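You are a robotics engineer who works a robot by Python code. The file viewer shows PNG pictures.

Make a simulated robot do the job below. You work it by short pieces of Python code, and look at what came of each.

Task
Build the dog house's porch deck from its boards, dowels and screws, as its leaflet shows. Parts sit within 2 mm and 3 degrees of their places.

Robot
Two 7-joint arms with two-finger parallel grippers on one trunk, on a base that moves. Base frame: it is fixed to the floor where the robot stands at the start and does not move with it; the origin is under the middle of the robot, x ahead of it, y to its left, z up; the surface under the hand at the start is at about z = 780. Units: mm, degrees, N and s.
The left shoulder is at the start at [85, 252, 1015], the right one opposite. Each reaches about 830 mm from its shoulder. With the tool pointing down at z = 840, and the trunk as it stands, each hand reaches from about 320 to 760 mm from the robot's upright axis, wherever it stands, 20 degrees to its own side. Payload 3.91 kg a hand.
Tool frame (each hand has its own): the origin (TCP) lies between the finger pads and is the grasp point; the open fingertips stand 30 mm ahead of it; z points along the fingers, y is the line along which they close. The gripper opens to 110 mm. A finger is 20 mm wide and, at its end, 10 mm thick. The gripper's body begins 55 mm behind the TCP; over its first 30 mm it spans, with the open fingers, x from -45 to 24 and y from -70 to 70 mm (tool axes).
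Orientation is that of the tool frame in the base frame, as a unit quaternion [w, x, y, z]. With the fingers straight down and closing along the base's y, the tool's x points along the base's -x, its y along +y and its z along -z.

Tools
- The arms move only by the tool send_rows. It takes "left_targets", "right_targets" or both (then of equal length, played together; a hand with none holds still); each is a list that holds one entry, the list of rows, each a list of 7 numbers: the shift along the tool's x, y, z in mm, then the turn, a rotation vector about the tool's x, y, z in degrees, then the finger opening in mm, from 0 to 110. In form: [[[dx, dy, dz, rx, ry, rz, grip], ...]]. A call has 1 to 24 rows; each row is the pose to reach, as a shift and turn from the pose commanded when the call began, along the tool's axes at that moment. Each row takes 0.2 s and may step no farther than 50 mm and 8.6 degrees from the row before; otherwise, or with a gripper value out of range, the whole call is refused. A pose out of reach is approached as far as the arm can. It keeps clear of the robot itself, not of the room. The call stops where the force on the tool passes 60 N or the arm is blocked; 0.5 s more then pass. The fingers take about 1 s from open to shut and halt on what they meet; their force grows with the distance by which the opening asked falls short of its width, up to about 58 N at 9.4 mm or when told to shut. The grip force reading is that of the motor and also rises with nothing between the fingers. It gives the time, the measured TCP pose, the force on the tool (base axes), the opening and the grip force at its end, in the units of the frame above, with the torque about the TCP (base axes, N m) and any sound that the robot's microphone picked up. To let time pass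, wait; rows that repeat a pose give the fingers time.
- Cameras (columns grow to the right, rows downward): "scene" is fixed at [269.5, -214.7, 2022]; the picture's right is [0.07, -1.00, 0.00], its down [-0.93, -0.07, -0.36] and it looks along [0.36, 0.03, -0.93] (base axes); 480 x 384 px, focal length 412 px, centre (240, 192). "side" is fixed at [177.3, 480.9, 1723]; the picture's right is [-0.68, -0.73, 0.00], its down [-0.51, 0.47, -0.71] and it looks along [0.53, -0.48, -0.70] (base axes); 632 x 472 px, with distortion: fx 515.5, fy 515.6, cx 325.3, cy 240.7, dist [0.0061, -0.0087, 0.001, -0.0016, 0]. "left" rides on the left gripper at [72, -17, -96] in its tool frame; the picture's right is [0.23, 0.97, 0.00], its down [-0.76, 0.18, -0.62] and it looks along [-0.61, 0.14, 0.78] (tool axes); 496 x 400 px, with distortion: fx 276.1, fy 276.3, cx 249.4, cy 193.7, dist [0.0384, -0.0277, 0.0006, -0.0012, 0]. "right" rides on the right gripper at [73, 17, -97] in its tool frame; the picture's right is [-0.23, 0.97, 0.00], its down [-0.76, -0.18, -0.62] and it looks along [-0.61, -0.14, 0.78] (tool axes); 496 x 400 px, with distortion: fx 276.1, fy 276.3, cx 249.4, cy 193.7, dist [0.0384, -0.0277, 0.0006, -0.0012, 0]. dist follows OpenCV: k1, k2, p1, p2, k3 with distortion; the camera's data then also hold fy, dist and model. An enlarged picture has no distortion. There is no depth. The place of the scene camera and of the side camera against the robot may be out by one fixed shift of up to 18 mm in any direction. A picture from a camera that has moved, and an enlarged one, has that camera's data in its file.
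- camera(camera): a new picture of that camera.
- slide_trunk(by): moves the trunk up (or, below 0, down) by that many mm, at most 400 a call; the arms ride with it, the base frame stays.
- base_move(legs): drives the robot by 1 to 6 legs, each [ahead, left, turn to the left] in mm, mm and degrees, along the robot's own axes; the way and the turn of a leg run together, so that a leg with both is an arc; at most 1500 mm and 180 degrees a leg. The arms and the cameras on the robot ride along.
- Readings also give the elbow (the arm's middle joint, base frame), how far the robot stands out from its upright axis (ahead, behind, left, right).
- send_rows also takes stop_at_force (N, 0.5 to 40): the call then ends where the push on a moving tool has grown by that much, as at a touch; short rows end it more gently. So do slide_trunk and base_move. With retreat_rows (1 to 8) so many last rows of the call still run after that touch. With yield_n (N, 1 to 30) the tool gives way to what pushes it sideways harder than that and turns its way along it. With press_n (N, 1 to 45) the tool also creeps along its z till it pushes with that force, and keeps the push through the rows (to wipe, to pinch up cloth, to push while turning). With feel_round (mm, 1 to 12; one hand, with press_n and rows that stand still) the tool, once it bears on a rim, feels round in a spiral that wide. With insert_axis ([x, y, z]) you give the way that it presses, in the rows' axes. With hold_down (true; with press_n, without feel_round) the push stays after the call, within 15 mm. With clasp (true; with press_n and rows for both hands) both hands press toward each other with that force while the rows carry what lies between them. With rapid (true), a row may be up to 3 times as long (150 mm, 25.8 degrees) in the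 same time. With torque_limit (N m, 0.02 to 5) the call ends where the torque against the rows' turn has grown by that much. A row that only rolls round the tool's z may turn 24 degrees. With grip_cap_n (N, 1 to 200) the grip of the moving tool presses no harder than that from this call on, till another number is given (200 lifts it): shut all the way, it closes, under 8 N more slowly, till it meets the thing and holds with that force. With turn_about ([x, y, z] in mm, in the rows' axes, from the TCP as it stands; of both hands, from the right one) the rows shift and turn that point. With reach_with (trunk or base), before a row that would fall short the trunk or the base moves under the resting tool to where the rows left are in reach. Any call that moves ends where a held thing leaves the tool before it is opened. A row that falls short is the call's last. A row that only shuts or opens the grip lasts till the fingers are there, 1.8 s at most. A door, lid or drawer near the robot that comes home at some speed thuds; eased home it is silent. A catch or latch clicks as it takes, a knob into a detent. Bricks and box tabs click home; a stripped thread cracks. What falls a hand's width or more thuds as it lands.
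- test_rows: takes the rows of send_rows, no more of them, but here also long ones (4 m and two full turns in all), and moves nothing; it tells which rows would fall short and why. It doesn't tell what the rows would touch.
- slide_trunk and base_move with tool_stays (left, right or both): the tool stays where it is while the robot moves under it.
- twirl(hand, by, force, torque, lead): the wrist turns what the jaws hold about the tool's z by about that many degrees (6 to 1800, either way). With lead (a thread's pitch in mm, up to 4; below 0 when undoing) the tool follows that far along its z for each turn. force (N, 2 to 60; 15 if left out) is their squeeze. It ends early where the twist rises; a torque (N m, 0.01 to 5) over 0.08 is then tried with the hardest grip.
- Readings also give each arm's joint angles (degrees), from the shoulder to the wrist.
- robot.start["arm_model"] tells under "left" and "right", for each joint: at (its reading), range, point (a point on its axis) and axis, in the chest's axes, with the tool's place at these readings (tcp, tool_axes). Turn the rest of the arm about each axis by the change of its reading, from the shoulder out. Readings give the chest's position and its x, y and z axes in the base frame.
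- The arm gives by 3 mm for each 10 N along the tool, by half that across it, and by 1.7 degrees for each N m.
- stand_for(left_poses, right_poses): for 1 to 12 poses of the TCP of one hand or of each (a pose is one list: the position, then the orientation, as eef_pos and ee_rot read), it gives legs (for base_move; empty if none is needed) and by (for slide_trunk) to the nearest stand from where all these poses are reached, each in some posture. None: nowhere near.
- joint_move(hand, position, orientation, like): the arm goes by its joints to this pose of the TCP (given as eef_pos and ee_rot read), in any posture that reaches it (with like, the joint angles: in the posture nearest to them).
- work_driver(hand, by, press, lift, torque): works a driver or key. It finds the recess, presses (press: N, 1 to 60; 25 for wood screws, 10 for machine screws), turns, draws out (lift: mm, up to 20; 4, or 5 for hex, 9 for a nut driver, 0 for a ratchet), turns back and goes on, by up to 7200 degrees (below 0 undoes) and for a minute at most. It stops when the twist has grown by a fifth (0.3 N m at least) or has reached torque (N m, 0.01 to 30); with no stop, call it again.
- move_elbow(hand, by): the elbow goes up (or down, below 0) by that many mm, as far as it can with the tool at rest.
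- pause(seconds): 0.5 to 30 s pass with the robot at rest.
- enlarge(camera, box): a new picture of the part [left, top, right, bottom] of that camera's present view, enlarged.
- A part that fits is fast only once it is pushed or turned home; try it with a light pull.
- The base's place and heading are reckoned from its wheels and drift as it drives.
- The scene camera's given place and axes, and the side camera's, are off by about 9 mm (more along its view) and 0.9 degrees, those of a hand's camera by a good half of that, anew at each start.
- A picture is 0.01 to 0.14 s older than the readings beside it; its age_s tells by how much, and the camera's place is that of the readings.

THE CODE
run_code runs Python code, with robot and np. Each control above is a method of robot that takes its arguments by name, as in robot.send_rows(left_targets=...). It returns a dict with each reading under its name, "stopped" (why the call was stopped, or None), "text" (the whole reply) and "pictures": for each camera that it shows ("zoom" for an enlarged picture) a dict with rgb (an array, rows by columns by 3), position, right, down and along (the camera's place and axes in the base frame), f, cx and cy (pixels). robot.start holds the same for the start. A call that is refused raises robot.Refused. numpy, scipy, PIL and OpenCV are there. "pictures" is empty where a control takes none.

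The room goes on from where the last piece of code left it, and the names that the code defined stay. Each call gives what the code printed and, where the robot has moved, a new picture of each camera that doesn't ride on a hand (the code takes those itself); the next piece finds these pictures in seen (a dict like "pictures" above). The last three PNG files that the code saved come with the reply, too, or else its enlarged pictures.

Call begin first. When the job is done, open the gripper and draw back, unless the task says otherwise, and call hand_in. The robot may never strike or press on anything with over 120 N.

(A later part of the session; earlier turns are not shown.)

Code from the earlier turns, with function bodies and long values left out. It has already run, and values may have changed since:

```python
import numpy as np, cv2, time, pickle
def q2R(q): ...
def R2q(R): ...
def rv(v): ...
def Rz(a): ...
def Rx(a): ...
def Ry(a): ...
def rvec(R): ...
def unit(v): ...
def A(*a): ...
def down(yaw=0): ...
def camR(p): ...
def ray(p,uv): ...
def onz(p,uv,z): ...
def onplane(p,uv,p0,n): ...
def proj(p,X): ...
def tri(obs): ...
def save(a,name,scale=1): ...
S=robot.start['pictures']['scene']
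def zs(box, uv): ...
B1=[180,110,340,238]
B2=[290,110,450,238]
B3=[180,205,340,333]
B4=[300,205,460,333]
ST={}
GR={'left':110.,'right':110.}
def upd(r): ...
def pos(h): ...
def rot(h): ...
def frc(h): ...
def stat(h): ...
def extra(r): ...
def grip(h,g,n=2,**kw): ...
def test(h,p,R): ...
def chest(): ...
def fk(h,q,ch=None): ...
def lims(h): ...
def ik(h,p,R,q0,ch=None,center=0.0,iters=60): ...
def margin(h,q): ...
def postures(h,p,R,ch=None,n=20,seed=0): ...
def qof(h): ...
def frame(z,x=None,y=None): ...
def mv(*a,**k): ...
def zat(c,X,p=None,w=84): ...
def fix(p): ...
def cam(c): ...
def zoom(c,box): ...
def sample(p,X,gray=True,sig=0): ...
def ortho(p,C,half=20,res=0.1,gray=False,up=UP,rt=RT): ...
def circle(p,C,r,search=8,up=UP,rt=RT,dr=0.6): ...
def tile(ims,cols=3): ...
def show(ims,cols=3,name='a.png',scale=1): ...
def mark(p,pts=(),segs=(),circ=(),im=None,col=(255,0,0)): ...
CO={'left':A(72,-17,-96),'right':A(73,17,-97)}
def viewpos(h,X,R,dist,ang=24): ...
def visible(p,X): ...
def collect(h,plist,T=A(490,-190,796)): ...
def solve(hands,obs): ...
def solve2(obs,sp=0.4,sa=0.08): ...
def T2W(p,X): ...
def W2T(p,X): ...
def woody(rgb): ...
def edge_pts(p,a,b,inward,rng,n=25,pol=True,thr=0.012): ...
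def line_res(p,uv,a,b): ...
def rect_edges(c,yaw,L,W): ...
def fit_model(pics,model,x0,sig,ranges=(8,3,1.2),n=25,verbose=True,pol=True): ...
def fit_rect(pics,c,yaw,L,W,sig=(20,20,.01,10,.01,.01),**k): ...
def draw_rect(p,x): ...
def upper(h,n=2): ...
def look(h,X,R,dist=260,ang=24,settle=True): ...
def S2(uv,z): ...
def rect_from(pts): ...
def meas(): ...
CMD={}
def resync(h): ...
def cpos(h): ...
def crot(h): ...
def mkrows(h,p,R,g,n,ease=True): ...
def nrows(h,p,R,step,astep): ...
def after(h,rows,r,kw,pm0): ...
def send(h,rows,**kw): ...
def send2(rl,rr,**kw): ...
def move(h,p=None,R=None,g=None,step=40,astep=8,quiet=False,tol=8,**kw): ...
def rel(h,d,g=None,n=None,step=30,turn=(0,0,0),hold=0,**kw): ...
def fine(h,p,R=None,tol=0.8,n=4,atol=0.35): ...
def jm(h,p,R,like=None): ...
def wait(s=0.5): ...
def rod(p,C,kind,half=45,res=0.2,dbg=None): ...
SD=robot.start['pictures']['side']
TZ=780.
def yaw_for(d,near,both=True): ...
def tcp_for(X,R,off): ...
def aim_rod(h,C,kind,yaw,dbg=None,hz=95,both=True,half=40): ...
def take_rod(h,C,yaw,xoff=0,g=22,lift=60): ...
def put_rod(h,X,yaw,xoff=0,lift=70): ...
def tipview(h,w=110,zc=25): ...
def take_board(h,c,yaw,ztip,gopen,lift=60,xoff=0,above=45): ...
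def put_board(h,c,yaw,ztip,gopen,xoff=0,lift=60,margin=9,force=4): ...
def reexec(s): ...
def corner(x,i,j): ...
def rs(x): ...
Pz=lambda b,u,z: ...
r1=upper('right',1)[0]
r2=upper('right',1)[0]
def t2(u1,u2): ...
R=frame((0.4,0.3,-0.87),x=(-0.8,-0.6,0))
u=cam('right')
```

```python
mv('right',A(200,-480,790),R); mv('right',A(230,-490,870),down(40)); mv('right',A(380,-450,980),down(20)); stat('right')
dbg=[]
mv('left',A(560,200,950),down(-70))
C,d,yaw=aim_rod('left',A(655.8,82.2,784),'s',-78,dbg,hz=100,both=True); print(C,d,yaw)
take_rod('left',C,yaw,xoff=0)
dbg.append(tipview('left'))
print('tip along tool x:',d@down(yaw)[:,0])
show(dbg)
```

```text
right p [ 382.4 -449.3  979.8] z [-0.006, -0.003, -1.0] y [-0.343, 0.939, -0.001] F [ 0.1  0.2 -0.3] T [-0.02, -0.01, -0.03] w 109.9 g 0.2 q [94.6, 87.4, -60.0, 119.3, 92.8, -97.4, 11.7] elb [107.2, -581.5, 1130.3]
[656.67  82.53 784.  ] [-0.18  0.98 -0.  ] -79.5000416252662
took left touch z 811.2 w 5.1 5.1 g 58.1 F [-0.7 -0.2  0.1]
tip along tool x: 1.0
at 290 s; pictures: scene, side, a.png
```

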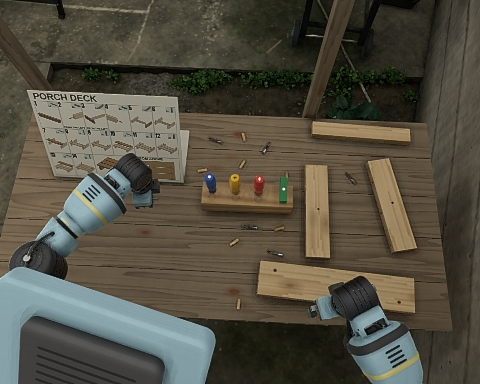

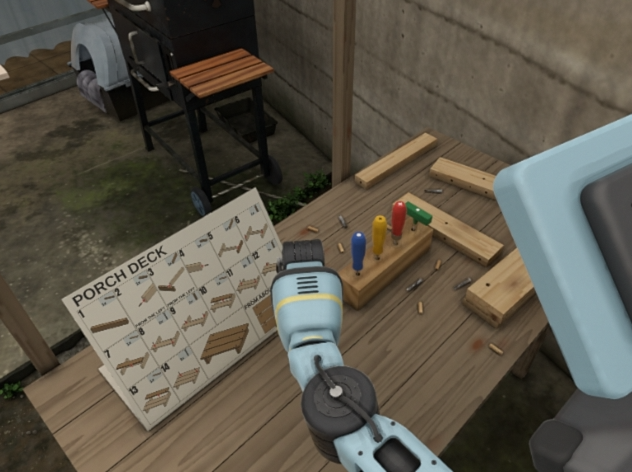

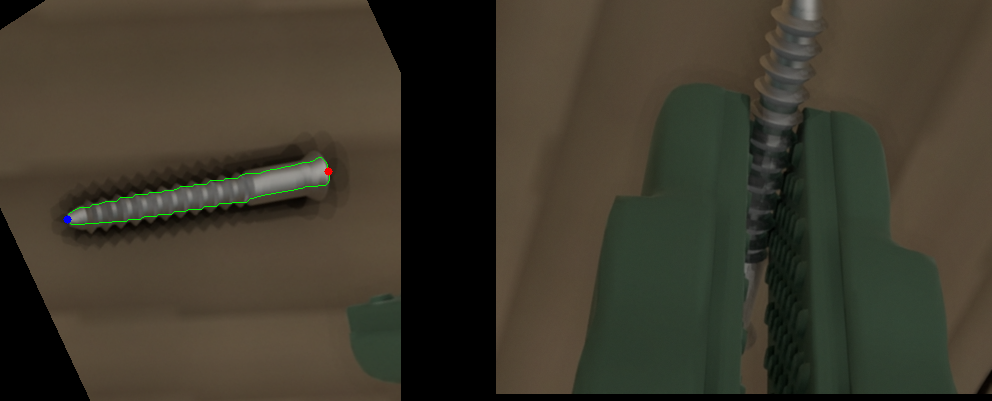

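```python
mv('left',A(520,0,900),down(-90))
put_rod('left',A(470,-130,784),-90)
dbg=[]; z=zat('left',A(470,-130,784),None,150); print(rod(z,A(470,-130,784),'s',dbg=dbg))
mv('left',A(430,330,1000),down(-45))
lib10=r'''
def segd(P,a,b):
    a=np.array(a,float); b=np.array(b,float); t=np.clip(((P-a)@(b-a))/np.dot(b-a,b-a),0,1); return np.linalg.norm(P-a-t[:,None]*(b-a),axis=1)
def boxd(P,lo,hi): return np.linalg.norm(np.maximum(np.maximum(np.array(lo)-P,P-np.array(hi)),0),axis=1)
LF0=A(748,3,781); LFu=unit(A(153,0,264)); LFv=unit(A(-20,430,0)); LFn=np.cross(LFu,LFv)
WOFF=np.zeros(3)
def obst(P):
    P=P-WOFF; L=np.column_stack([(P-LF0)@LFu,(P-LF0)@LFv,(P-LF0)@LFn])
    return {'blue':segd(P,(694,-104,870),(694,-104,962))-17,'yellow':segd(P,(699,-173,870),(699,-173,962))-17,'red':segd(P,(701,-240,870),(701,-240,962))-17,
     'T':boxd(P,(664,-323,850),(741,-302,917)),'rack':boxd(P,(657,-350,780),(745,-72,851)),'leaflet':boxd(L,(0,0,-3),(310,432,3)),
     'wall':(P[:,1]+825+0.2*P[:,0])*0.98,'post':segd(P,(1075,-400,0),(1075,-400,2000))-40}
def body(h,p,R,el,w=30):
    B=[]
    def box(x,y,z,r):
        for a in np.linspace(*x,4):
            for b in np.linspace(*y,5):
                for c in np.linspace(*z,3): B.append((*(p+R@A(a,b,c)),r,0))
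    box((-10,10),(-w/2-18,w/2+18),(-55,10),1); box((-45,24),(-70,70),(-85,-55),1); box((-50,45),(-55,55),(-140,-85),1)
    for t in np.linspace(0,1,4): B.append((*(p+R@(CO[h]*A(t,t,1)+A(0,0,-12))),24,1))
    wr=p-190*R[:,2]; B.append((*wr,62,2))
    for t in np.linspace(0,1,9): B.append((*(wr+(el-wr)*t),56,3))
    B.append((*el,65,4))
    return np.array(B)
def clear(h,p=None,R=None,el=None,w=None,k=3):
    if p is None: p,R,el=pos(h),rot(h),np.array(ST[h+'_elbow'])
    B=body(h,np.array(p,float),R,el,GR[h] if w is None else w); out=[]
    for n,d in obst(B[:,:3]).items():
        d=d-B[:,3]; i=np.argmin(d); out.append((int(d[i]),n,['hand','cam','wrist','forearm','elbow'][int(B[i,4])]))
    return sorted(out)[:k]
def plan(h,p,R,base=None,q0=None,w=30):
    cp,cR=chest()
    if base is not None: cp=cp+A(base[0]-ST['robot x, y, heading'][0],base[1]-ST['robot x, y, heading'][1],0)
    q,e,el=ik(h,p,R,qof(h) if q0 is None else q0,(cp,cR),center=0.2,iters=80)
    return np.round(q),round(e,1),np.round(el),clear(h,p,R,el,w)
'''
exec(lib10)
q0=[125,35,-95,90,96,-85,40]
for n,X,y in[('s1',(909,-83),80),('d1',(795,-58),100),('d2',(829,-182),140),('d2',(829,-182),-40),('d3',(932,-177),10),('s2',(898,-255),-30),('s2',(898,-255),150),('d4',(812,-330),180),('s3',(814,-538),35),('cross',(968,-570),90),('run2',(725,-660),12),('run1',(685,-428),0)]:
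    for base in[(255,0),(255,100),(255,-150)]:
        o=plan('right',A(*X,811),down(y),base,q0)
        if o[1]<2: print(n,y,base,o)
show(dbg)
```

```text
put at z 811.5
(array([ 473.4 , -129.31,  784.  ]), array([-0.01,  1.  ,  0.  ]), np.float64(53.41344978621376), np.float64(4.713419578919996))
s1 80 (255, 0) (array([102.,   2., -82.,  36.,  75., -82., -46.]), np.float64(0.0), array([ 643., -231., 1051.]), [(7, 'yellow', 'forearm'), (16, 'red', 'forearm'), (33, 'leaflet', 'hand')])
s1 80 (255, 100) (array([101.,  17., -83.,  49.,  77., -82., -48.]), np.float64(0.0), array([ 636., -218., 1051.]), [(4, 'yellow', 'forearm'), (21, 'red', 'forearm'), (31, 'blue', 'forearm')])
d1 100 (255, 0) (array([102.,  17., -92.,  80.,  77., -82., -36.]), np.float64(0.0), array([ 636., -318., 1052.]), [(-4, 'yellow', 'forearm'), (0, 'red', 'forearm'), (5, 'leaflet', 'hand')])
d1 100 (255, 100) (array([101.,  31., -90.,  88.,  77., -81., -42.]), np.float64(0.0), array([ 608., -298., 1055.]), [(-6, 'yellow', 'forearm'), (3, 'blue', 'forearm'), (5, 'leaflet', 'hand')])
d1 100 (255, -150) (array([101., -10., -89.,  53.,  75., -83., -37.]), np.float64(0.0), array([ 631., -315., 1046.]), [(-8, 'yellow', 'forearm'), (-2, 'red', 'forearm'), (5, 'leaflet', 'hand')])
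d2 140 (255, 0) (array([102.,  31., -89.,  79.,  78., -81., -90.]), np.float64(0.0), array([ 611., -393., 1056.]), [(5, 'red', 'forearm'), (14, 'rack', 'hand'), (37, 'yellow', 'forearm')])
d2 140 (255, 100) (array([ 100.,   42.,  -87.,   81.,   79.,  -80., -101.]), np.float64(0.0), array([ 577., -350., 1059.]), [(-3, 'red', 'forearm'), (14, 'rack', 'hand'), (26, 'yellow', 'forearm')])
d2 140 (255, -150) (array([102.,   9., -90.,  66.,  78., -82., -82.]), np.float64(0.0), array([ 642., -423., 1051.]), [(14, 'rack', 'hand'), (14, 'red', 'forearm'), (41, 'yellow', 'hand')])
d2 -40 (255, 0) (array([101.,  31., -88.,  79.,  78., -81.,  90.]), np.float64(0.0), array([ 610., -393., 1053.]), [(4, 'red', 'forearm'), (24, 'rack', 'hand'), (37, 'yellow', 'forearm')])
d2 -40 (255, 100) (array([ 99.,  42., -86.,  81.,  78., -81.,  79.]), np.float64(0.0), array([ 576., -350., 1057.]), [(-4, 'red', 'forearm'), (24, 'rack', 'hand'), (26, 'yellow', 'forearm')])
d2 -40 (255, -150) (array([102.,   9., -89.,  66.,  77., -83.,  98.]), np.float64(0.0), array([ 642., -423., 1048.]), [(14, 'red', 'forearm'), (24, 'rack', 'hand'), (46, 'yellow', 'hand')])
d3 10 (255, 0) (array([102.,   9., -79.,  33.,  75., -82.,  14.]), np.float64(0.0), array([ 643., -272., 1053.]), [(6, 'red', 'forearm'), (35, 'yellow', 'forearm'), (75, 'T', 'elbow')])
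d3 10 (255, 100) (array([101.,  19., -79.,  36.,  76., -82.,   6.]), np.float64(0.0), array([ 633., -233., 1053.]), [(8, 'red', 'forearm'), (18, 'yellow', 'forearm'), (66, 'blue', 'forearm')])
s2 -30 (255, 0) (array([101.,  27., -83.,  56.,  78., -81.,  59.]), np.float64(0.0), array([ 618., -375., 1053.]), [(41, 'red', 'forearm'), (55, 'T', 'forearm'), (94, 'yellow', 'forearm')])
s2 -30 (255, 100) (array([100.,  34., -81.,  51.,  79., -81.,  47.]), np.float64(0.0), array([ 600., -314., 1055.]), [(16, 'red', 'forearm'), (56, 'T', 'forearm'), (65, 'yellow', 'forearm')])
s2 -30 (255, -150) (array([102.,   9., -84.,  47.,  76., -82.,  68.]), np.float64(0.0), array([ 642., -421., 1050.]), [(57, 'T', 'forearm'), (62, 'red', 'forearm'), (96, 'rack', 'cam')])
s2 150 (255, 0) (array([ 102.,   27.,  -85.,   56.,   80.,  -81., -121.]), np.float64(0.0), array([ 619., -375., 1056.]), [(42, 'red', 'forearm'), (56, 'T', 'forearm'), (79, 'rack', 'hand')])
s2 150 (255, 100) (array([ 101.,   35.,  -83.,   51.,   81.,  -80., -133.]), np.float64(0.0), array([ 601., -314., 1058.]), [(18, 'red', 'forearm'), (58, 'T', 'forearm'), (66, 'yellow', 'forearm')])
s2 150 (255, -150) (array([ 102.,    9.,  -85.,   47.,   78.,  -82., -111.]), np.float64(0.0), array([ 643., -421., 1052.]), [(58, 'T', 'forearm'), (63, 'red', 'forearm'), (79, 'rack', 'hand')])
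d4 180 (255, 0) (array([ 101.,   49.,  -89.,   84.,   80.,  -78., -144.]), np.float64(0.0), array([ 552., -481., 1069.]), [(20, 'T', 'hand'), (25, 'rack', 'hand'), (50, 'red', 'hand')])
d4 180 (255, 100) (array([  99.,   56.,  -86.,   76.,   83.,  -77., -159.]), np.float64(0.0), array([ 522., -408., 1072.]), [(20, 'T', 'hand'), (25, 'rack', 'hand'), (50, 'red', 'hand')])
d4 180 (255, -150) (array([ 103.,   32.,  -92.,   84.,   79.,  -80., -127.]), np.float64(0.0), array([ 608., -553., 1062.]), [(20, 'T', 'hand'), (25, 'rack', 'hand'), (50, 'red', 'hand')])
s3 35 (255, 0) (array([ 95.,  57., -77.,  59.,  83., -79., -34.]), np.float64(0.0), array([ 513., -513., 1064.]), [(123, 'rack', 'hand'), (148, 'T', 'hand'), (193, 'post', 'wrist')])
s3 35 (255, 100) (array([ 99.,  43., -68.,  14.,  78., -79., -66.]), np.float64(0.0), array([ 571., -358., 1064.]), [(100, 'T', 'forearm'), (120, 'red', 'elbow'), (123, 'rack', 'hand')])
s3 35 (255, -150) (array([ 97.,  53., -82.,  80.,  80., -80.,  -8.]), np.float64(0.0), array([ 532., -647., 1062.]), [(123, 'rack', 'hand'), (148, 'T', 'hand'), (193, 'post', 'wrist')])
run2 12 (255, 0) (array([ 88.,  70., -73.,  57.,  88., -76., -27.]), np.float64(0.0), array([ 445., -554., 1076.]), [(229, 'wall', 'hand'), (231, 'rack', 'hand'), (258, 'T', 'hand')])
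run2 12 (255, -150) (array([ 88.,  73., -77.,  89.,  82., -75.,   3.]), np.float64(0.0), array([ 431., -710., 1082.]), [(132, 'wall', 'elbow'), (231, 'rack', 'hand'), (258, 'T', 'hand')])
run1 0 (255, 0) (array([ 87.,  75., -78., 107.,  77., -76.,  33.]), np.float64(0.0), array([ 421., -564., 1084.]), [(16, 'rack', 'hand'), (34, 'T', 'hand'), (100, 'red', 'hand')])
run1 0 (255, 100) (array([ 84.,  80., -75.,  95.,  83., -73.,  15.]), np.float64(0.0), array([ 395., -473., 1096.]), [(16, 'rack', 'hand'), (34, 'T', 'hand'), (100, 'red', 'hand')])
run1 0 (255, -150) (array([ 94.,  59., -87., 116.,  72., -81.,  58.]), np.float64(0.0), array([ 502., -670., 1060.]), [(16, 'rack', 'hand'), (34, 'T', 'hand'), (100, 'red', 'hand')])
at 304 s; pictures: scene, side, a.png
```

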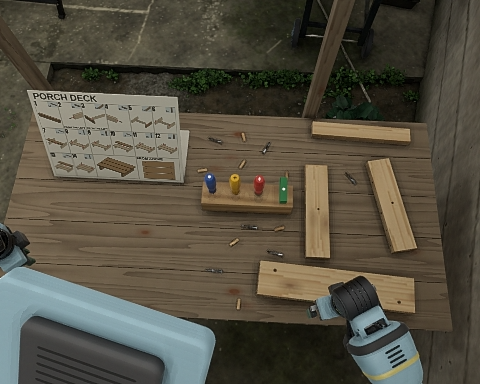

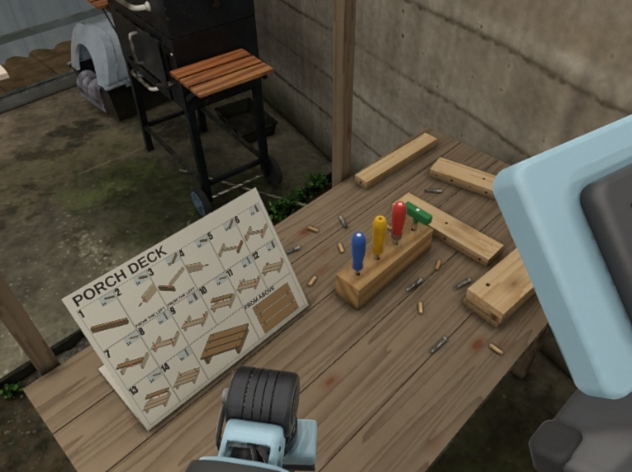

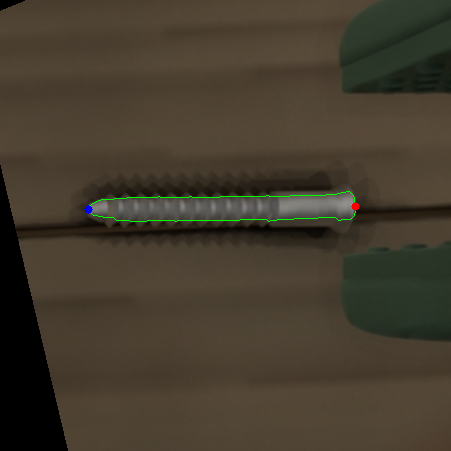

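```python
def drive(*legs,**kw):
    r=upd(robot.base_move(legs=[[float(x) for x in l] for l in legs],**kw)); resync('left'); resync('right')
    print('base',ST['robot x, y, heading'],'stopped',r['stopped'],extra(r)); return r
def trunk(by,**kw):
    r=upd(robot.slide_trunk(by=float(by),**kw)); resync('left'); resync('right'); print('trunk',ST['trunk travel left (down, up)'],ST['chest position'],r['stopped']); return r
def elbow(h,by):
    r=upd(robot.move_elbow(hand=h,by=float(by))); print('elbow',ST[h+'_elbow'],r['stopped']); return r
print(ST['chest position'],ST['trunk travel left (down, up)'])
drive([200,0,0]); print(ST['chest position']); stat('left'); stat('right')
```

```text
[45.5, 0.2, 1144.4] [-400.0, 115.0]
base [193.5, 0.8, -0.2] stopped None 
[240.1, -0.2, 1142.1]
left p [ 622.1  331.5 1002. ] z [0.001, -0.003, -1.0] y [0.706, 0.708, -0.001] F [ 0.3 -0.5  0.3] T [0.02, -0.02, -0.01] w 20.5 g 0.0 q [111.8, 67.4, -73.3, 118.8, 94.0, -101.2, 6.5] elb [412.6, 550.1, 1129.0]
right p [ 577.1 -447.9  980.1] z [-0.004, -0.003, -1.0] y [-0.348, 0.937, -0.001] F [ 0.   1.2 -0.6] T [0.03, 0.0, 0.01] w 109.9 g 0.1 q [94.4, 87.5, -60.1, 119.3, 92.7, -97.1, 11.6] elb [301.6, -584.6, 1131.6]
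at 306 s; pictures: scene, side
```

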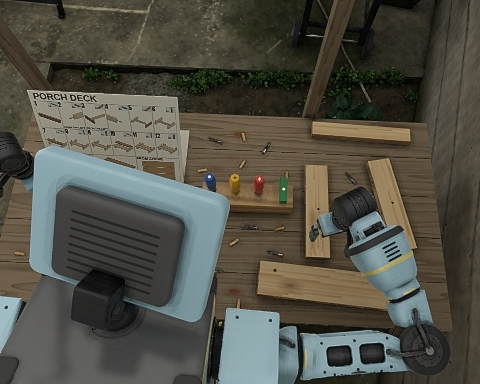

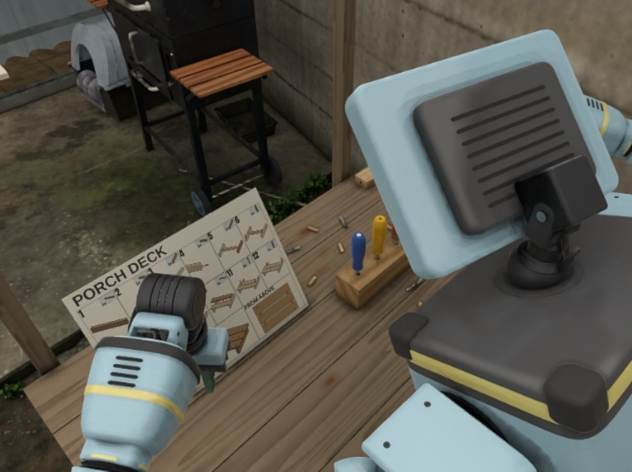

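```python
drive([62,0,0])
look('right',A(720,-540,808),down(0)@rv([0,8,0]),350); stat('right'); print(clear('right'))
pr=upper('right')
g1=rect_from([Pz(B3,(568,233),808),Pz(B1,(565,247),808),Pz(B1,(663,250),808),Pz(B3,(675,237),808)])
g2=rect_from([Pz(B4,(422,212),808),Pz(B2,(352,232),808),Pz(B2,(445,218),808),Pz(B4,(526,194),808)])
print(g1,g2)
x1=fit_rect(pr,*g1,sig=(20,20,.01,10,20,20)); x2=fit_rect(pr,*g2,sig=(20,20,.01,10,20,20))
show([mark(p,segs=[e[:2] for x in(x1,x2) for e in rect_edges(x[:3],*x[3:])]) for p in pr],2,scale=1.5)
```

```text
base [253.1, 1.9, 0.1] stopped None 
right p [ 682.4 -525.4 1036.1] z [-0.136, -0.0, -0.991] y [-0.002, 1.0, 0.0] F [ 0.7 -1.1 -0.1] T [0.05, 0.01, 0.01] w 109.9 g 0.0 q [103.5, 77.3, -58.1, 93.1, 90.3, -116.3, 15.6] elb [418.5, -569.8, 1128.5]
[(167, 'T', 'hand'), (200, 'rack', 'hand'), (203, 'red', 'hand')]
(array([ 688.94, -428.36,  808.  ]), np.float64(2.7174168650905894), np.float64(300.7681932500242), np.float64(70.57333127564111)) (array([ 731.9 , -658.81,  808.  ]), np.float64(14.113346562078153), np.float64(301.0897031952286), np.float64(70.95587824324618))
fit [ 688.67 -426.79  808.      2.94  300.7    70.57] n [10, 20, 23, 0] med 0.02
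fit [ 732.34 -657.14  808.     14.71  300.57   70.45] n [23, 16, 0, 25] med 0.02
at 309 s; pictures: scene, side, a.png
```

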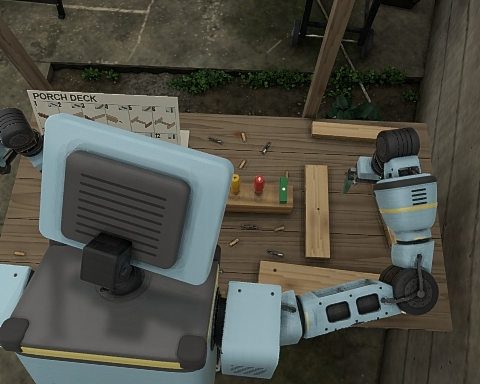

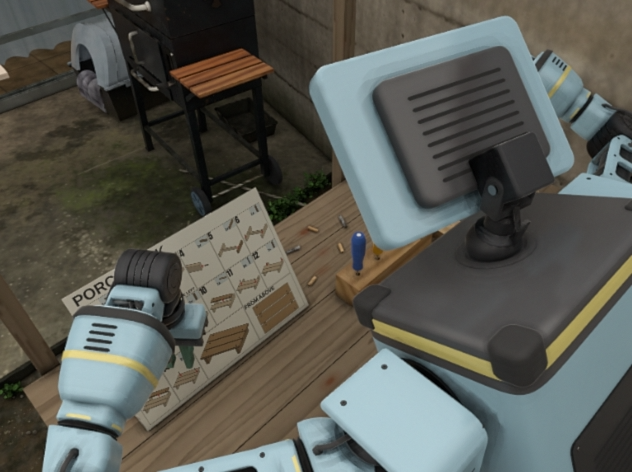

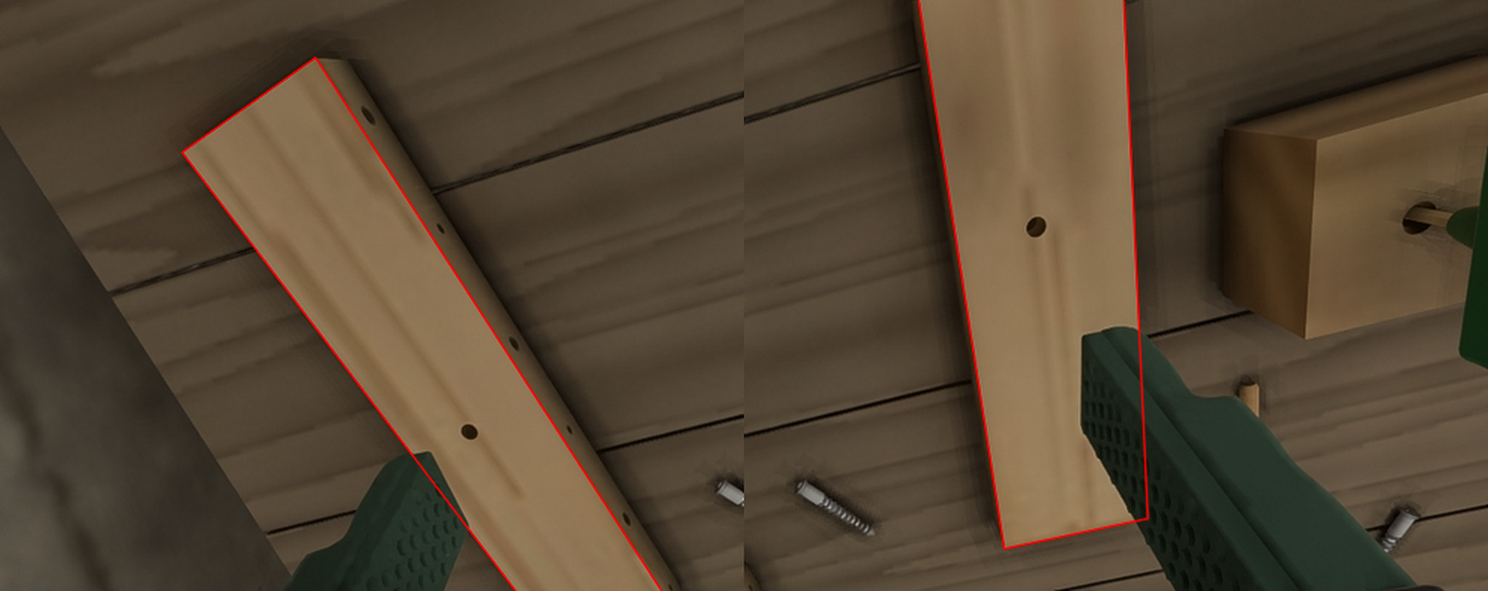

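```python
dbg=[]
C,d,yaw=aim_rod('right',A(814,-538,784),'s',40,dbg,hz=105); print(C,d,yaw,clear('right'))
take_rod('right',C,yaw,lift=110)
dbg.append(tipview('right'))
mv('right',A(580,-450,930),down(10)); print(clear('right'))
mv('right',A(555,-330,910),down(0)); print(clear('right'))
put_rod('right',A(552,-245,784),0); stat('right'); print(clear('right'))
z=zat('right',A(552,-245,784),None,150); print(rod(z,A(552,-245,784),'s',dbg=dbg))
show(dbg)
```

```text
[ 813.86 -537.21  784.  ] [ 0.75  0.67 -0.  ] 41.72561952300765 [(146, 'T', 'hand'), (148, 'rack', 'hand'), (194, 'post', 'wrist')]
took right touch z 809.6 w 5.3 5.3 g 57.6 F [-0.3  0.2  0.6]
[(95, 'T', 'hand'), (124, 'rack', 'hand'), (142, 'red', 'hand')]
!! move right stopped: None err 11.1 1.0 | right hand out of reach, approached as far as the arm can: row 4 (row 4: joint 4 at its end (1 is at the shoulder); short by 12.0 mm and 1.0 degrees) / right joints allow a turn about the tool's z of: [110.0, -220.0]
Traceback (most recent call last):
  File "code41", line 7, in <module>
    mv('right',A(555,-330,910),down(0)); print(clear('right'))
    ~~^^^^^^^^^^^^^^^^^^^^^^^^^^^^^^^^^
RuntimeError: move failed
at 323 s; pictures: scene, side, 549_zoom.png, 558_zoom.png
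```

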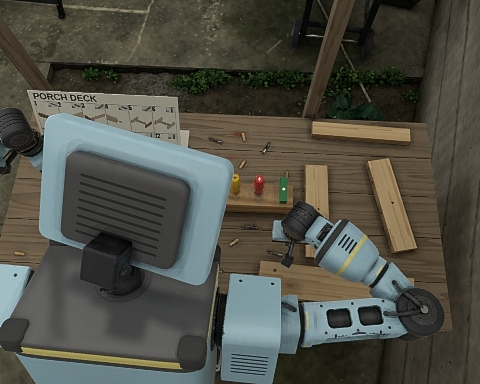

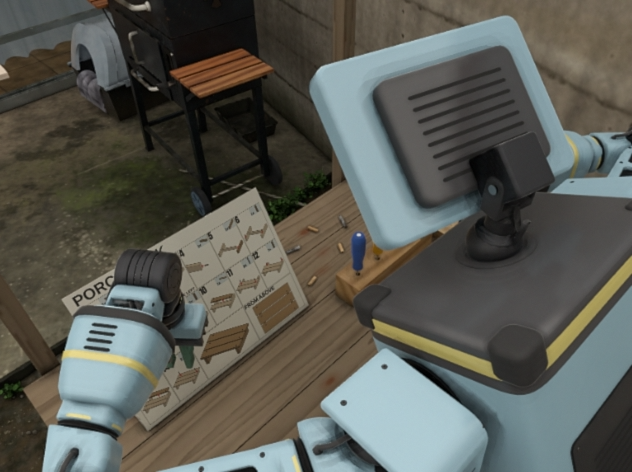

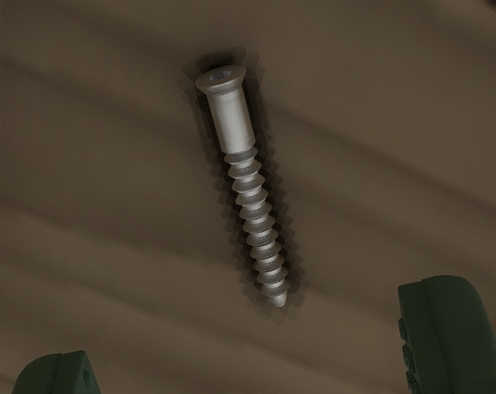

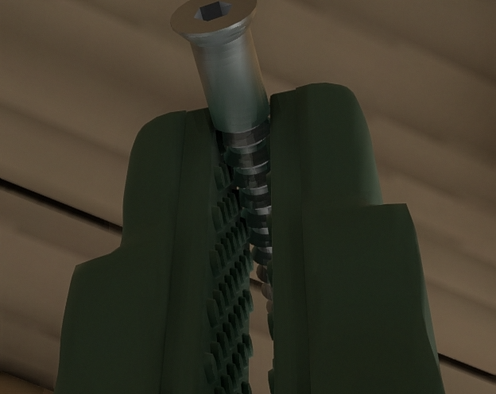

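```python
def tpath(h,pts):
    p0,R0=CMD[h]; rows=[[float(x) for x in list(R0.T@(np.array(p,float)-p0))+list(rvec(R0.T@R))+[GR[h]]] for p,R in pts]
    t=robot.test_rows(**{h+'_targets':[rows]})['text']; return 'ok' if 'every row' in t else t[:220]
for X in[(600,-135),(600,-90),(600,-45),(540,-90),(540,-45),(545,-135),(540,0)]:
    print(X,tpath('right',[(A(600,-330,900),down(0)),(A(600,-150,880),down(0)),(A(*X,870),down(0)),(A(*X,811),down(0))]))
```

```text
(600, -135) ok
(600, -90) ok
(600, -45) ok
(540, -90) ok
(540, -45) ok
(545, -135) ok
(540, 0) ok
at 323 s; pictures: scene, side
```

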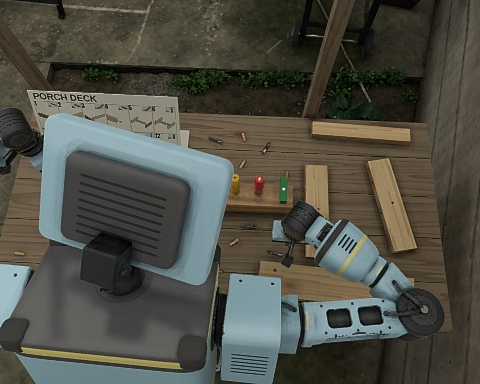

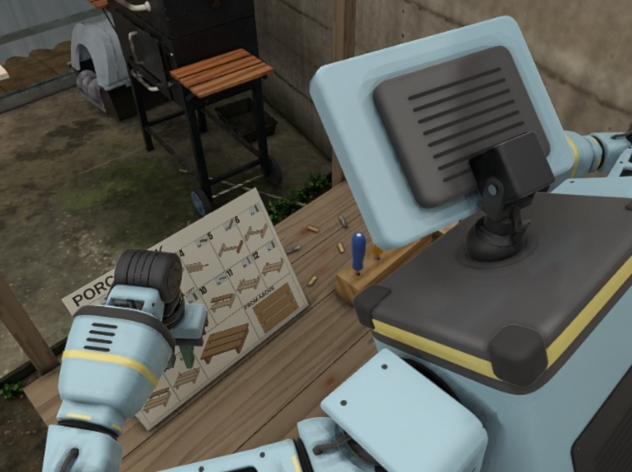

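```python
def gpath(h,pts,minc=8,**kw):
    """moves through the poses, checking the predicted clearance first"""
    for p,R in pts:
        p=np.array(p,float); p0,R0=CMD[h]; q=qof(h); w=rvec(R@R0.T); worst=(999,)
        n=max(2,int(np.linalg.norm(p-p0)/40),int(np.linalg.norm(w)/20))
        for s in np.linspace(0,1,n+1)[1:]:
            pp=p0+(p-p0)*s; RR=rv(w*s)@R0; q,e,el=ik(h,pp,RR,q); worst=min(worst,clear(h,pp,RR,el)[0])
        if worst[0]<minc: raise RuntimeError(f'clearance {worst} on the way to {p}')
        mv(h,p,R,**kw)
    print('at',pos(h),'elb',ST[h+'_elbow'],clear(h))
gpath('right',[(A(595,-330,900),down(0)),(A(595,-150,880),down(0))])
put_rod('right',A(595,-135,784),0)
dbg=[]; z=zat('right',A(595,-135,784),None,150); print(rod(z,A(595,-135,784),'s',dbg=dbg))
gpath('right',[(A(595,-330,900),down(0)),(A(610,-460,930),down(0)),(A(720,-500,930),down(60)),(A(815,-480,930),down(170)),(A(815,-335,900),down(180))])
C,d,yaw=aim_rod('right',A(806,-330,784),'d',180,dbg,hz=110); print(C,d,yaw,clear('right')); stat('right')
show(dbg+[cam('right')])
```

```text
at [ 596.7 -150.   882.8] elb [562.9, -454.4, 1026.1] [(30, 'blue', 'hand'), (34, 'yellow', 'hand'), (44, 'red', 'hand')]
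put at z 811.2
(array([ 596.28, -132.81,  784.  ]), array([ 1.  , -0.01, -0.  ]), np.float64(46.2358517076696), np.float64(4.592972599329748))
at [ 815.6 -336.4  898.6] elb [549.0, -483.5, 1076.9] [(46, 'T', 'hand'), (56, 'red', 'hand'), (70, 'rack', 'hand')]
[ 802.09 -329.79  784.  ] [-1.   -0.07  0.  ] 183.86681033496245 [(37, 'T', 'hand'), (45, 'red', 'hand'), (60, 'rack', 'hand')]
right p [ 806.1 -332.   894.6] z [0.006, 0.002, -1.0] y [0.002, -1.0, -0.002] F [ 0.   0.1 -0.3] T [-0.02, -0.03, 0.0] w 44.3 g 0.0 q [97.6, 51.0, -71.2, 89.6, 78.1, -93.2, -143.7] elb [540.6, -492.4, 1070.9]
at 346 s; pictures: scene, side, a.png
```

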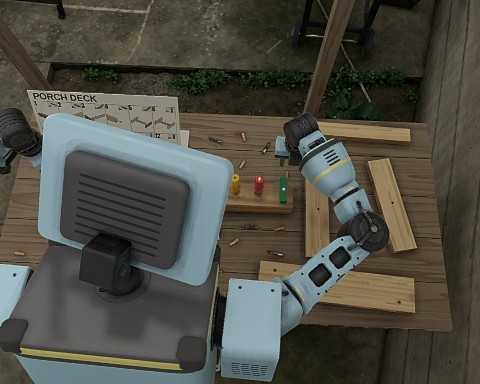

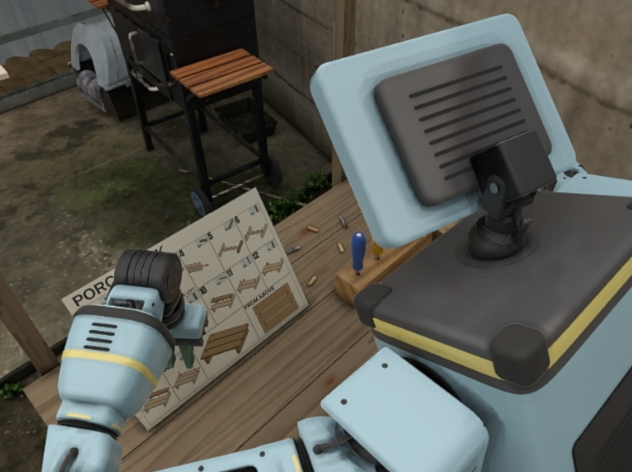

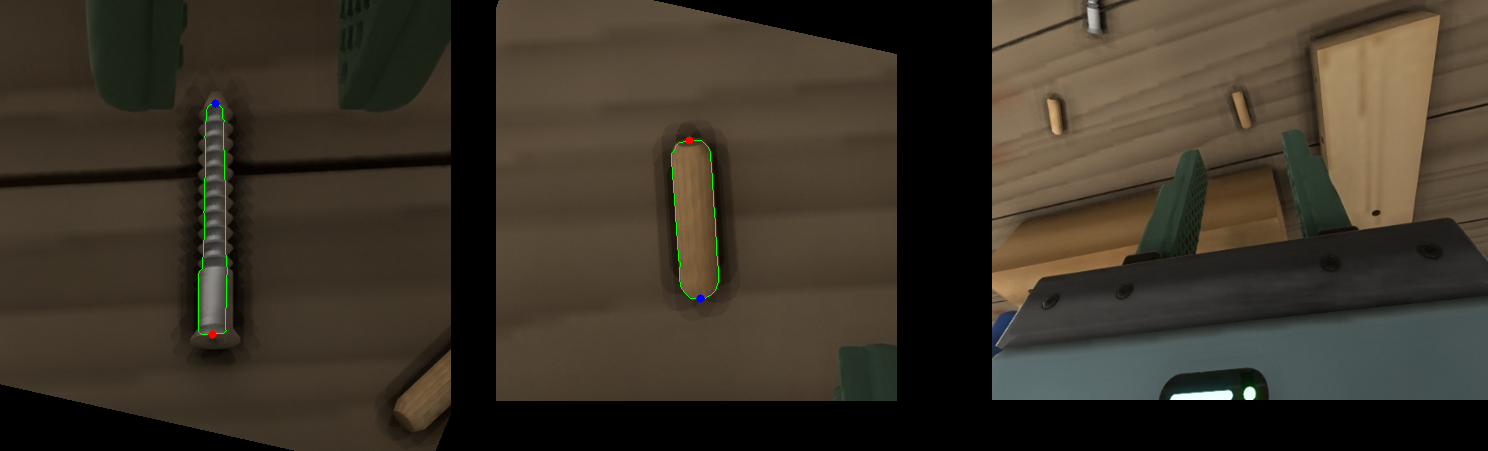

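```python
def take_rod(h,C,yaw,xoff=0,g=22,lift=60,slow=False,tilt=0):
    R=down(yaw)@Ry(tilt); P=tcp_for(A(C[0],C[1],TZ+1),R,[xoff,0,30]); P[2]=TZ+9+30*np.cos(np.radians(tilt))+10*abs(np.sin(np.radians(tilt))); z0=P[2]-9
    if slow:
        mv(h,A(P[0],P[1],cpos(h)[2]),R,g=g)
        q,e,el=ik(h,P-A(0,0,9),R,qof(h)); c=clear(h,P-A(0,0,9),R,el); print('predicted',c)
        if c[0][0]<slow: raise RuntimeError('too close')
        for zz in(cpos(h)[2]*0.5+P[2]*0.5,P[2]):
            r=rel(h,A(0,0,zz-cpos(h)[2]),step=4,stop_at_force=3); c=clear(h)
            if r['stopped'] or c[0][0]<slow: stat(h); print(c); raise RuntimeError('stopped on the way down')
        print('clear',c)
    else: mv(h,P,R,g=g,step=25)
    fine(h,P,R,tol=1.0,n=3)
    r=rel(h,A(0,0,-12),n=10,stop_at_force=2.5)
    zt=pos(h)[2]
    if not r['stopped'] or zt>z0+4: print('touch?',r['stopped'],pos(h),frc(h)); raise RuntimeError('no proper touch')
    rel(h,A(0,0,0.9),n=1,hold=1)
    grip(h,0,3); w=ST[h+'_width']; f0=frc(h)
    rel(h,A(0,0,15),n=3); rel(h,A(0,0,lift-15),step=20)
    print('took',h,'touch z',zt,'w',w,ST[h+'_width'],'g',ST[h+'_grasp_force'],'F',f0)
    if ST[h+'_width']<3: raise RuntimeError('empty')
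take_rod('right',C,yaw,xoff=-8,slow=5,lift=90)
dbg=[tipview('right')]
gpath('right',[(A(815,-480,930),down(170)),(A(720,-500,930),down(60)),(A(610,-460,930),down(0)),(A(595,-330,900),down(0)),(A(595,-150,880),down(0)),(A(545,-95,875),down(0))])
put_rod('right',A(540,-90,784),0,xoff=-8)
z=zat('right',A(540,-90,784),None,150); print(rod(z,A(540,-90,784),'d',dbg=dbg))
show(dbg)
```

```text
predicted [(16, 'T', 'hand'), (19, 'rack', 'hand'), (46, 'red', 'hand')]
clear [(16, 'T', 'hand'), (27, 'rack', 'hand'), (46, 'red', 'hand')]
took right touch z 811.5 w 5.9 5.9 g 58.2 F [ 0.  -0.4  0.9]
at [546.8 -95.5 877.3] elb [597.2, -394.2, 1018.9] [(76, 'T', 'elbow'), (76, 'red', 'forearm'), (79, 'blue', 'hand')]
put at z 811.9
(array([540.6 , -88.29, 784.  ]), array([-1., -0.,  0.]), np.float64(31.59471008911669), np.float64(7.7101514561424))
at 378 s; pictures: scene, side, a.png
```

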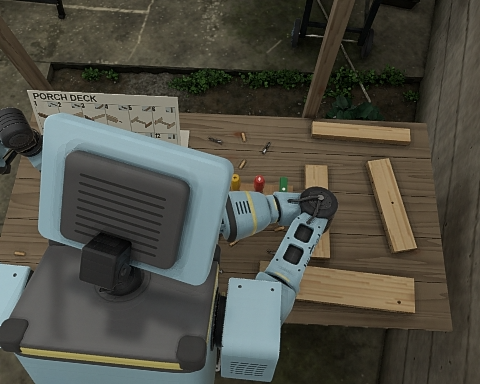

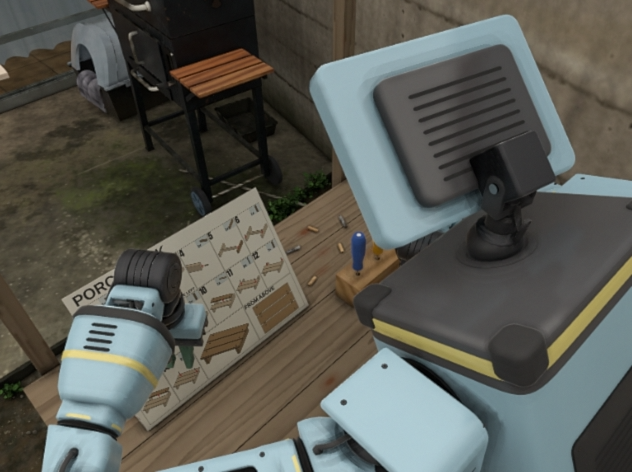

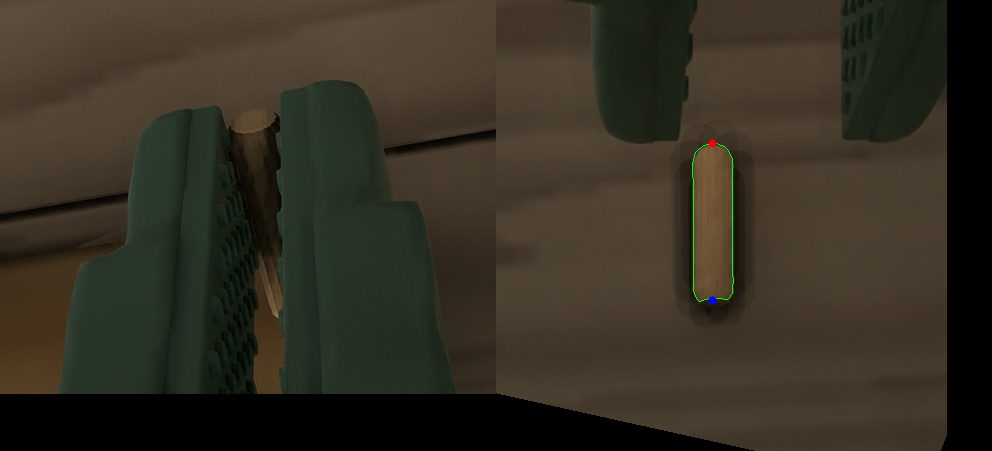

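```python
OUT=[(A(595,-150,885),down(0)),(A(595,-330,900),down(0)),(A(610,-460,930),down(0)),(A(840,-460,930),down(0))]
gpath('right',OUT)
elbow('right',120); stat('right')
gpath('right',[(A(895,-260,900),down(-30))])
dbg=[]
C,d,yaw=aim_rod('right',A(898,-255,784),'s',-30,dbg,hz=105); print(C,d,yaw,clear('right')); stat('right')
take_rod('right',C,yaw,slow=15,lift=100); stat('right')
dbg.append(tipview('right'))
show(dbg)
```

```text
at [ 840.4 -460.   930.9] elb [535.0, -503.6, 1106.9] [(121, 'T', 'hand'), (136, 'rack', 'hand'), (139, 'post', 'wrist')]
elbow [536.0, -503.4, 1165.7] None
right p [ 840.  -460.1  931.1] z [0.002, -0.004, -1.0] y [-0.002, 1.0, -0.004] F [0.7 0.4 0.5] T [-0.02, 0.0, -0.01] w 20.1 g 0.0 q [127.9, 53.7, -111.2, 69.4, 100.2, -80.7, 13.8] elb [536.0, -503.4, 1165.7]
at [ 894.8 -258.6  902.4] elb [623.4, -388.8, 1152.8] [(105, 'T', 'hand'), (110, 'red', 'cam'), (112, 'yellow', 'cam')]
[ 898.66 -256.31  784.  ] [ 0.91 -0.41 -0.  ] -24.016649710082703 [(102, 'T', 'hand'), (107, 'red', 'forearm'), (108, 'yellow', 'cam')]
right p [ 897.2 -253.2  889.2] z [0.007, -0.004, -1.0] y [0.502, 0.865, 0.0] F [-0.4  0.5 -0.4] T [0.03, 0.0, 0.01] w 44.1 g 0.1 q [120.3, 28.2, -108.9, 61.1, 100.9, -76.3, 61.4] elb [625.1, -382.0, 1148.9]
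predicted [(56, 'red', 'forearm'), (77, 'T', 'forearm'), (92, 'rack', 'cam')]
clear [(63, 'red', 'forearm'), (86, 'T', 'forearm'), (98, 'rack', 'cam')]
took right touch z 810.5 w 5.0 5.0 g 58.2 F [ 0.4 -0.1  0.9]
right p [ 897.6 -255.8  909.5] z [-0.0, -0.002, -1.0] y [0.409, 0.913, -0.002] F [0.2 0.2 0.1] T [-0.01, 0.0, 0.01] w 5.0 g 58.2 q [123.7, 28.6, -109.8, 61.6, 103.0, -78.3, 55.1] elb [624.0, -384.6, 1155.8]
at 402 s; pictures: scene, side, a.png
```

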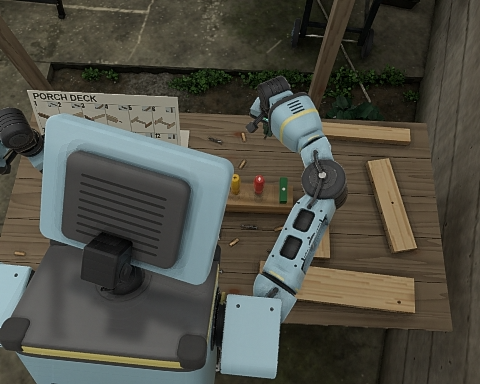

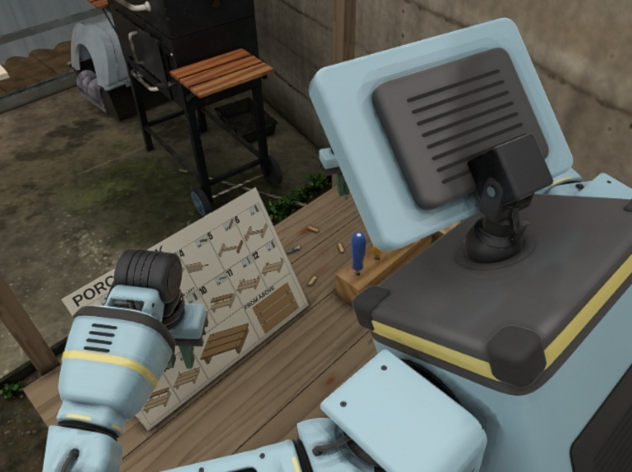

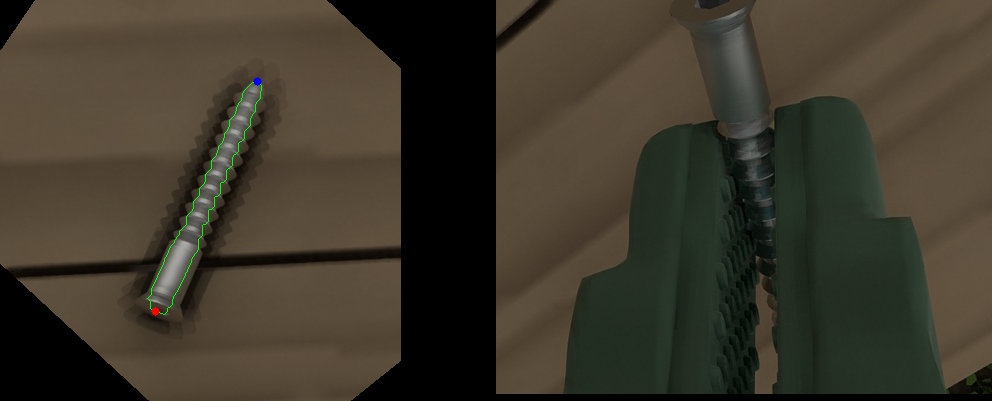

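```python
BACK=[(A(840,-460,930),down(0)),(A(610,-460,930),down(0)),(A(595,-330,900),down(0)),(A(595,-150,880),down(0))]
def stage(X,kind,dbg,xoff=0):
    gpath('right',BACK+[(A(X[0],X[1],875),down(0))])
    put_rod('right',A(*X,784),0,xoff=xoff)
    z=zat('right',A(*X,784),None,150); print(rod(z,A(*X,784),kind,dbg=dbg))
dbg=[]
stage((597,-90),'s',dbg)
for X,y0,slot in[((829,-182),-40,(540,-45)),((932,-177),10,(542,-135))]:
    gpath('right',OUT); elbow('right',120)
    gpath('right',[(A(860,-300,910),down(y0)),(A(X[0],X[1],900),down(y0))])
    C,d,yaw=aim_rod('right',A(*X,784),'d',y0,dbg,hz=105); print(C,d,yaw,clear('right')); stat('right')
    take_rod('right',C,yaw,slow=12,lift=100)
    gpath('right',[(A(860,-300,915),down(y0))])
    stage(slot,'d',dbg)
show(dbg)
```

```text
at [598.2 -92.3 873. ] elb [621.5, -393.7, 1124.9] [(29, 'blue', 'hand'), (39, 'yellow', 'hand'), (49, 'rack', 'hand')]
put at z 812.0
(array([595.01, -88.53, 784.  ]), array([ 1.  ,  0.01, -0.  ]), np.float64(47.59779257173908), np.float64(4.605255583431169))
at [ 839.3 -459.1  930.5] elb [536.2, -504.9, 1150.3] [(119, 'T', 'hand'), (135, 'rack', 'hand'), (140, 'post', 'wrist')]
elbow [535.4, -503.0, 1167.7] None
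at [ 830.2 -183.3  899.6] elb [618.7, -391.8, 1173.8] [(50, 'red', 'hand'), (51, 'yellow', 'hand'), (62, 'blue', 'cam')]
[ 829.2  -181.74  784.  ] [-0.89  0.47  0.  ] -27.720989977885026 [(49, 'blue', 'cam'), (50, 'yellow', 'cam'), (52, 'red', 'hand')]
right p [ 828.9 -181.2  889.5] z [0.002, -0.0, -1.0] y [0.47, 0.883, 0.0] F [-0.5 -0.1 -0.1] T [-0.01, -0.01, -0.01] w 43.9 g 0.1 q [124.0, 30.0, -111.6, 83.4, 98.4, -72.9, 79.2] elb [619.6, -392.3, 1162.3]
predicted [(27, 'red', 'forearm'), (33, 'rack', 'hand'), (42, 'blue', 'cam')]
clear [(33, 'red', 'forearm'), (37, 'rack', 'hand'), (41, 'blue', 'cam')]
took right touch z 810.9 w 6.0 6.0 g 58.6 F [-0.3 -0.2 -0.3]
at [ 862.  -300.   916.7] elb [593.0, -438.7, 1164.8] [(80, 'T', 'hand'), (91, 'red', 'cam'), (108, 'yellow', 'cam')]
at [538.4 -47.4 876.3] elb [642.4, -336.0, 1106.4] [(87, 'blue', 'hand'), (87, 'red', 'forearm'), (93, 'yellow', 'forearm')]
put at z 812.3
(array([539.21, -43.44, 784.  ]), array([-1.  , -0.01,  0.  ]), np.float64(31.5940387819361), np.float64(7.810334148892833))
at [ 839.5 -460.1  930.6] elb [537.5, -503.3, 1134.5] [(120, 'T', 'hand'), (135, 'rack', 'hand'), (140, 'post', 'wrist')]
elbow [536.3, -503.0, 1159.4] None
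at [ 930.6 -175.2  900.5] elb [648.5, -297.1, 1130.3] [(88, 'red', 'forearm'), (108, 'yellow', 'forearm'), (120, 'leaflet', 'hand')]
[ 930.48 -176.66  784.  ] [-0.95 -0.31  0.  ] 18.118210909269703 [(80, 'red', 'forearm'), (100, 'yellow', 'forearm'), (120, 'leaflet', 'hand')]
right p [ 930.5 -173.9  888.7] z [-0.0, 0.004, -1.0] y [-0.171, 0.985, 0.004] F [-0.1 -0.3  0.9] T [-0.04, -0.05, 0.02] w 43.9 g 0.0 q [115.5, 12.1, -102.9, 40.9, 99.4, -80.7, 18.5] elb [650.3, -292.9, 1124.2]
predicted [(25, 'red', 'forearm'), (45, 'yellow', 'forearm'), (92, 'T', 'forearm')]
clear [(31, 'red', 'forearm'), (52, 'yellow', 'forearm'), (97, 'T', 'forearm')]
took right touch z 810.1 w 6.3 6.3 g 57.8 F [-0.8  0.3  0.2]
at [ 857.9 -297.9  918. ] elb [589.4, -441.6, 1161.0] [(76, 'red', 'cam'), (94, 'T', 'cam'), (114, 'rack', 'hand')]
at [ 542.9 -134.7  872.3] elb [597.3, -435.5, 1107.7] [(83, 'blue', 'hand'), (88, 'yellow', 'hand'), (100, 'red', 'hand')]
put at z 811.5
(array([ 540.9, -133.7,  784. ]), array([-1., -0.,  0.]), np.float64(31.399897484229424), np.float64(7.727413763750846))
at 501 s; pictures: scene, side, a.png
```

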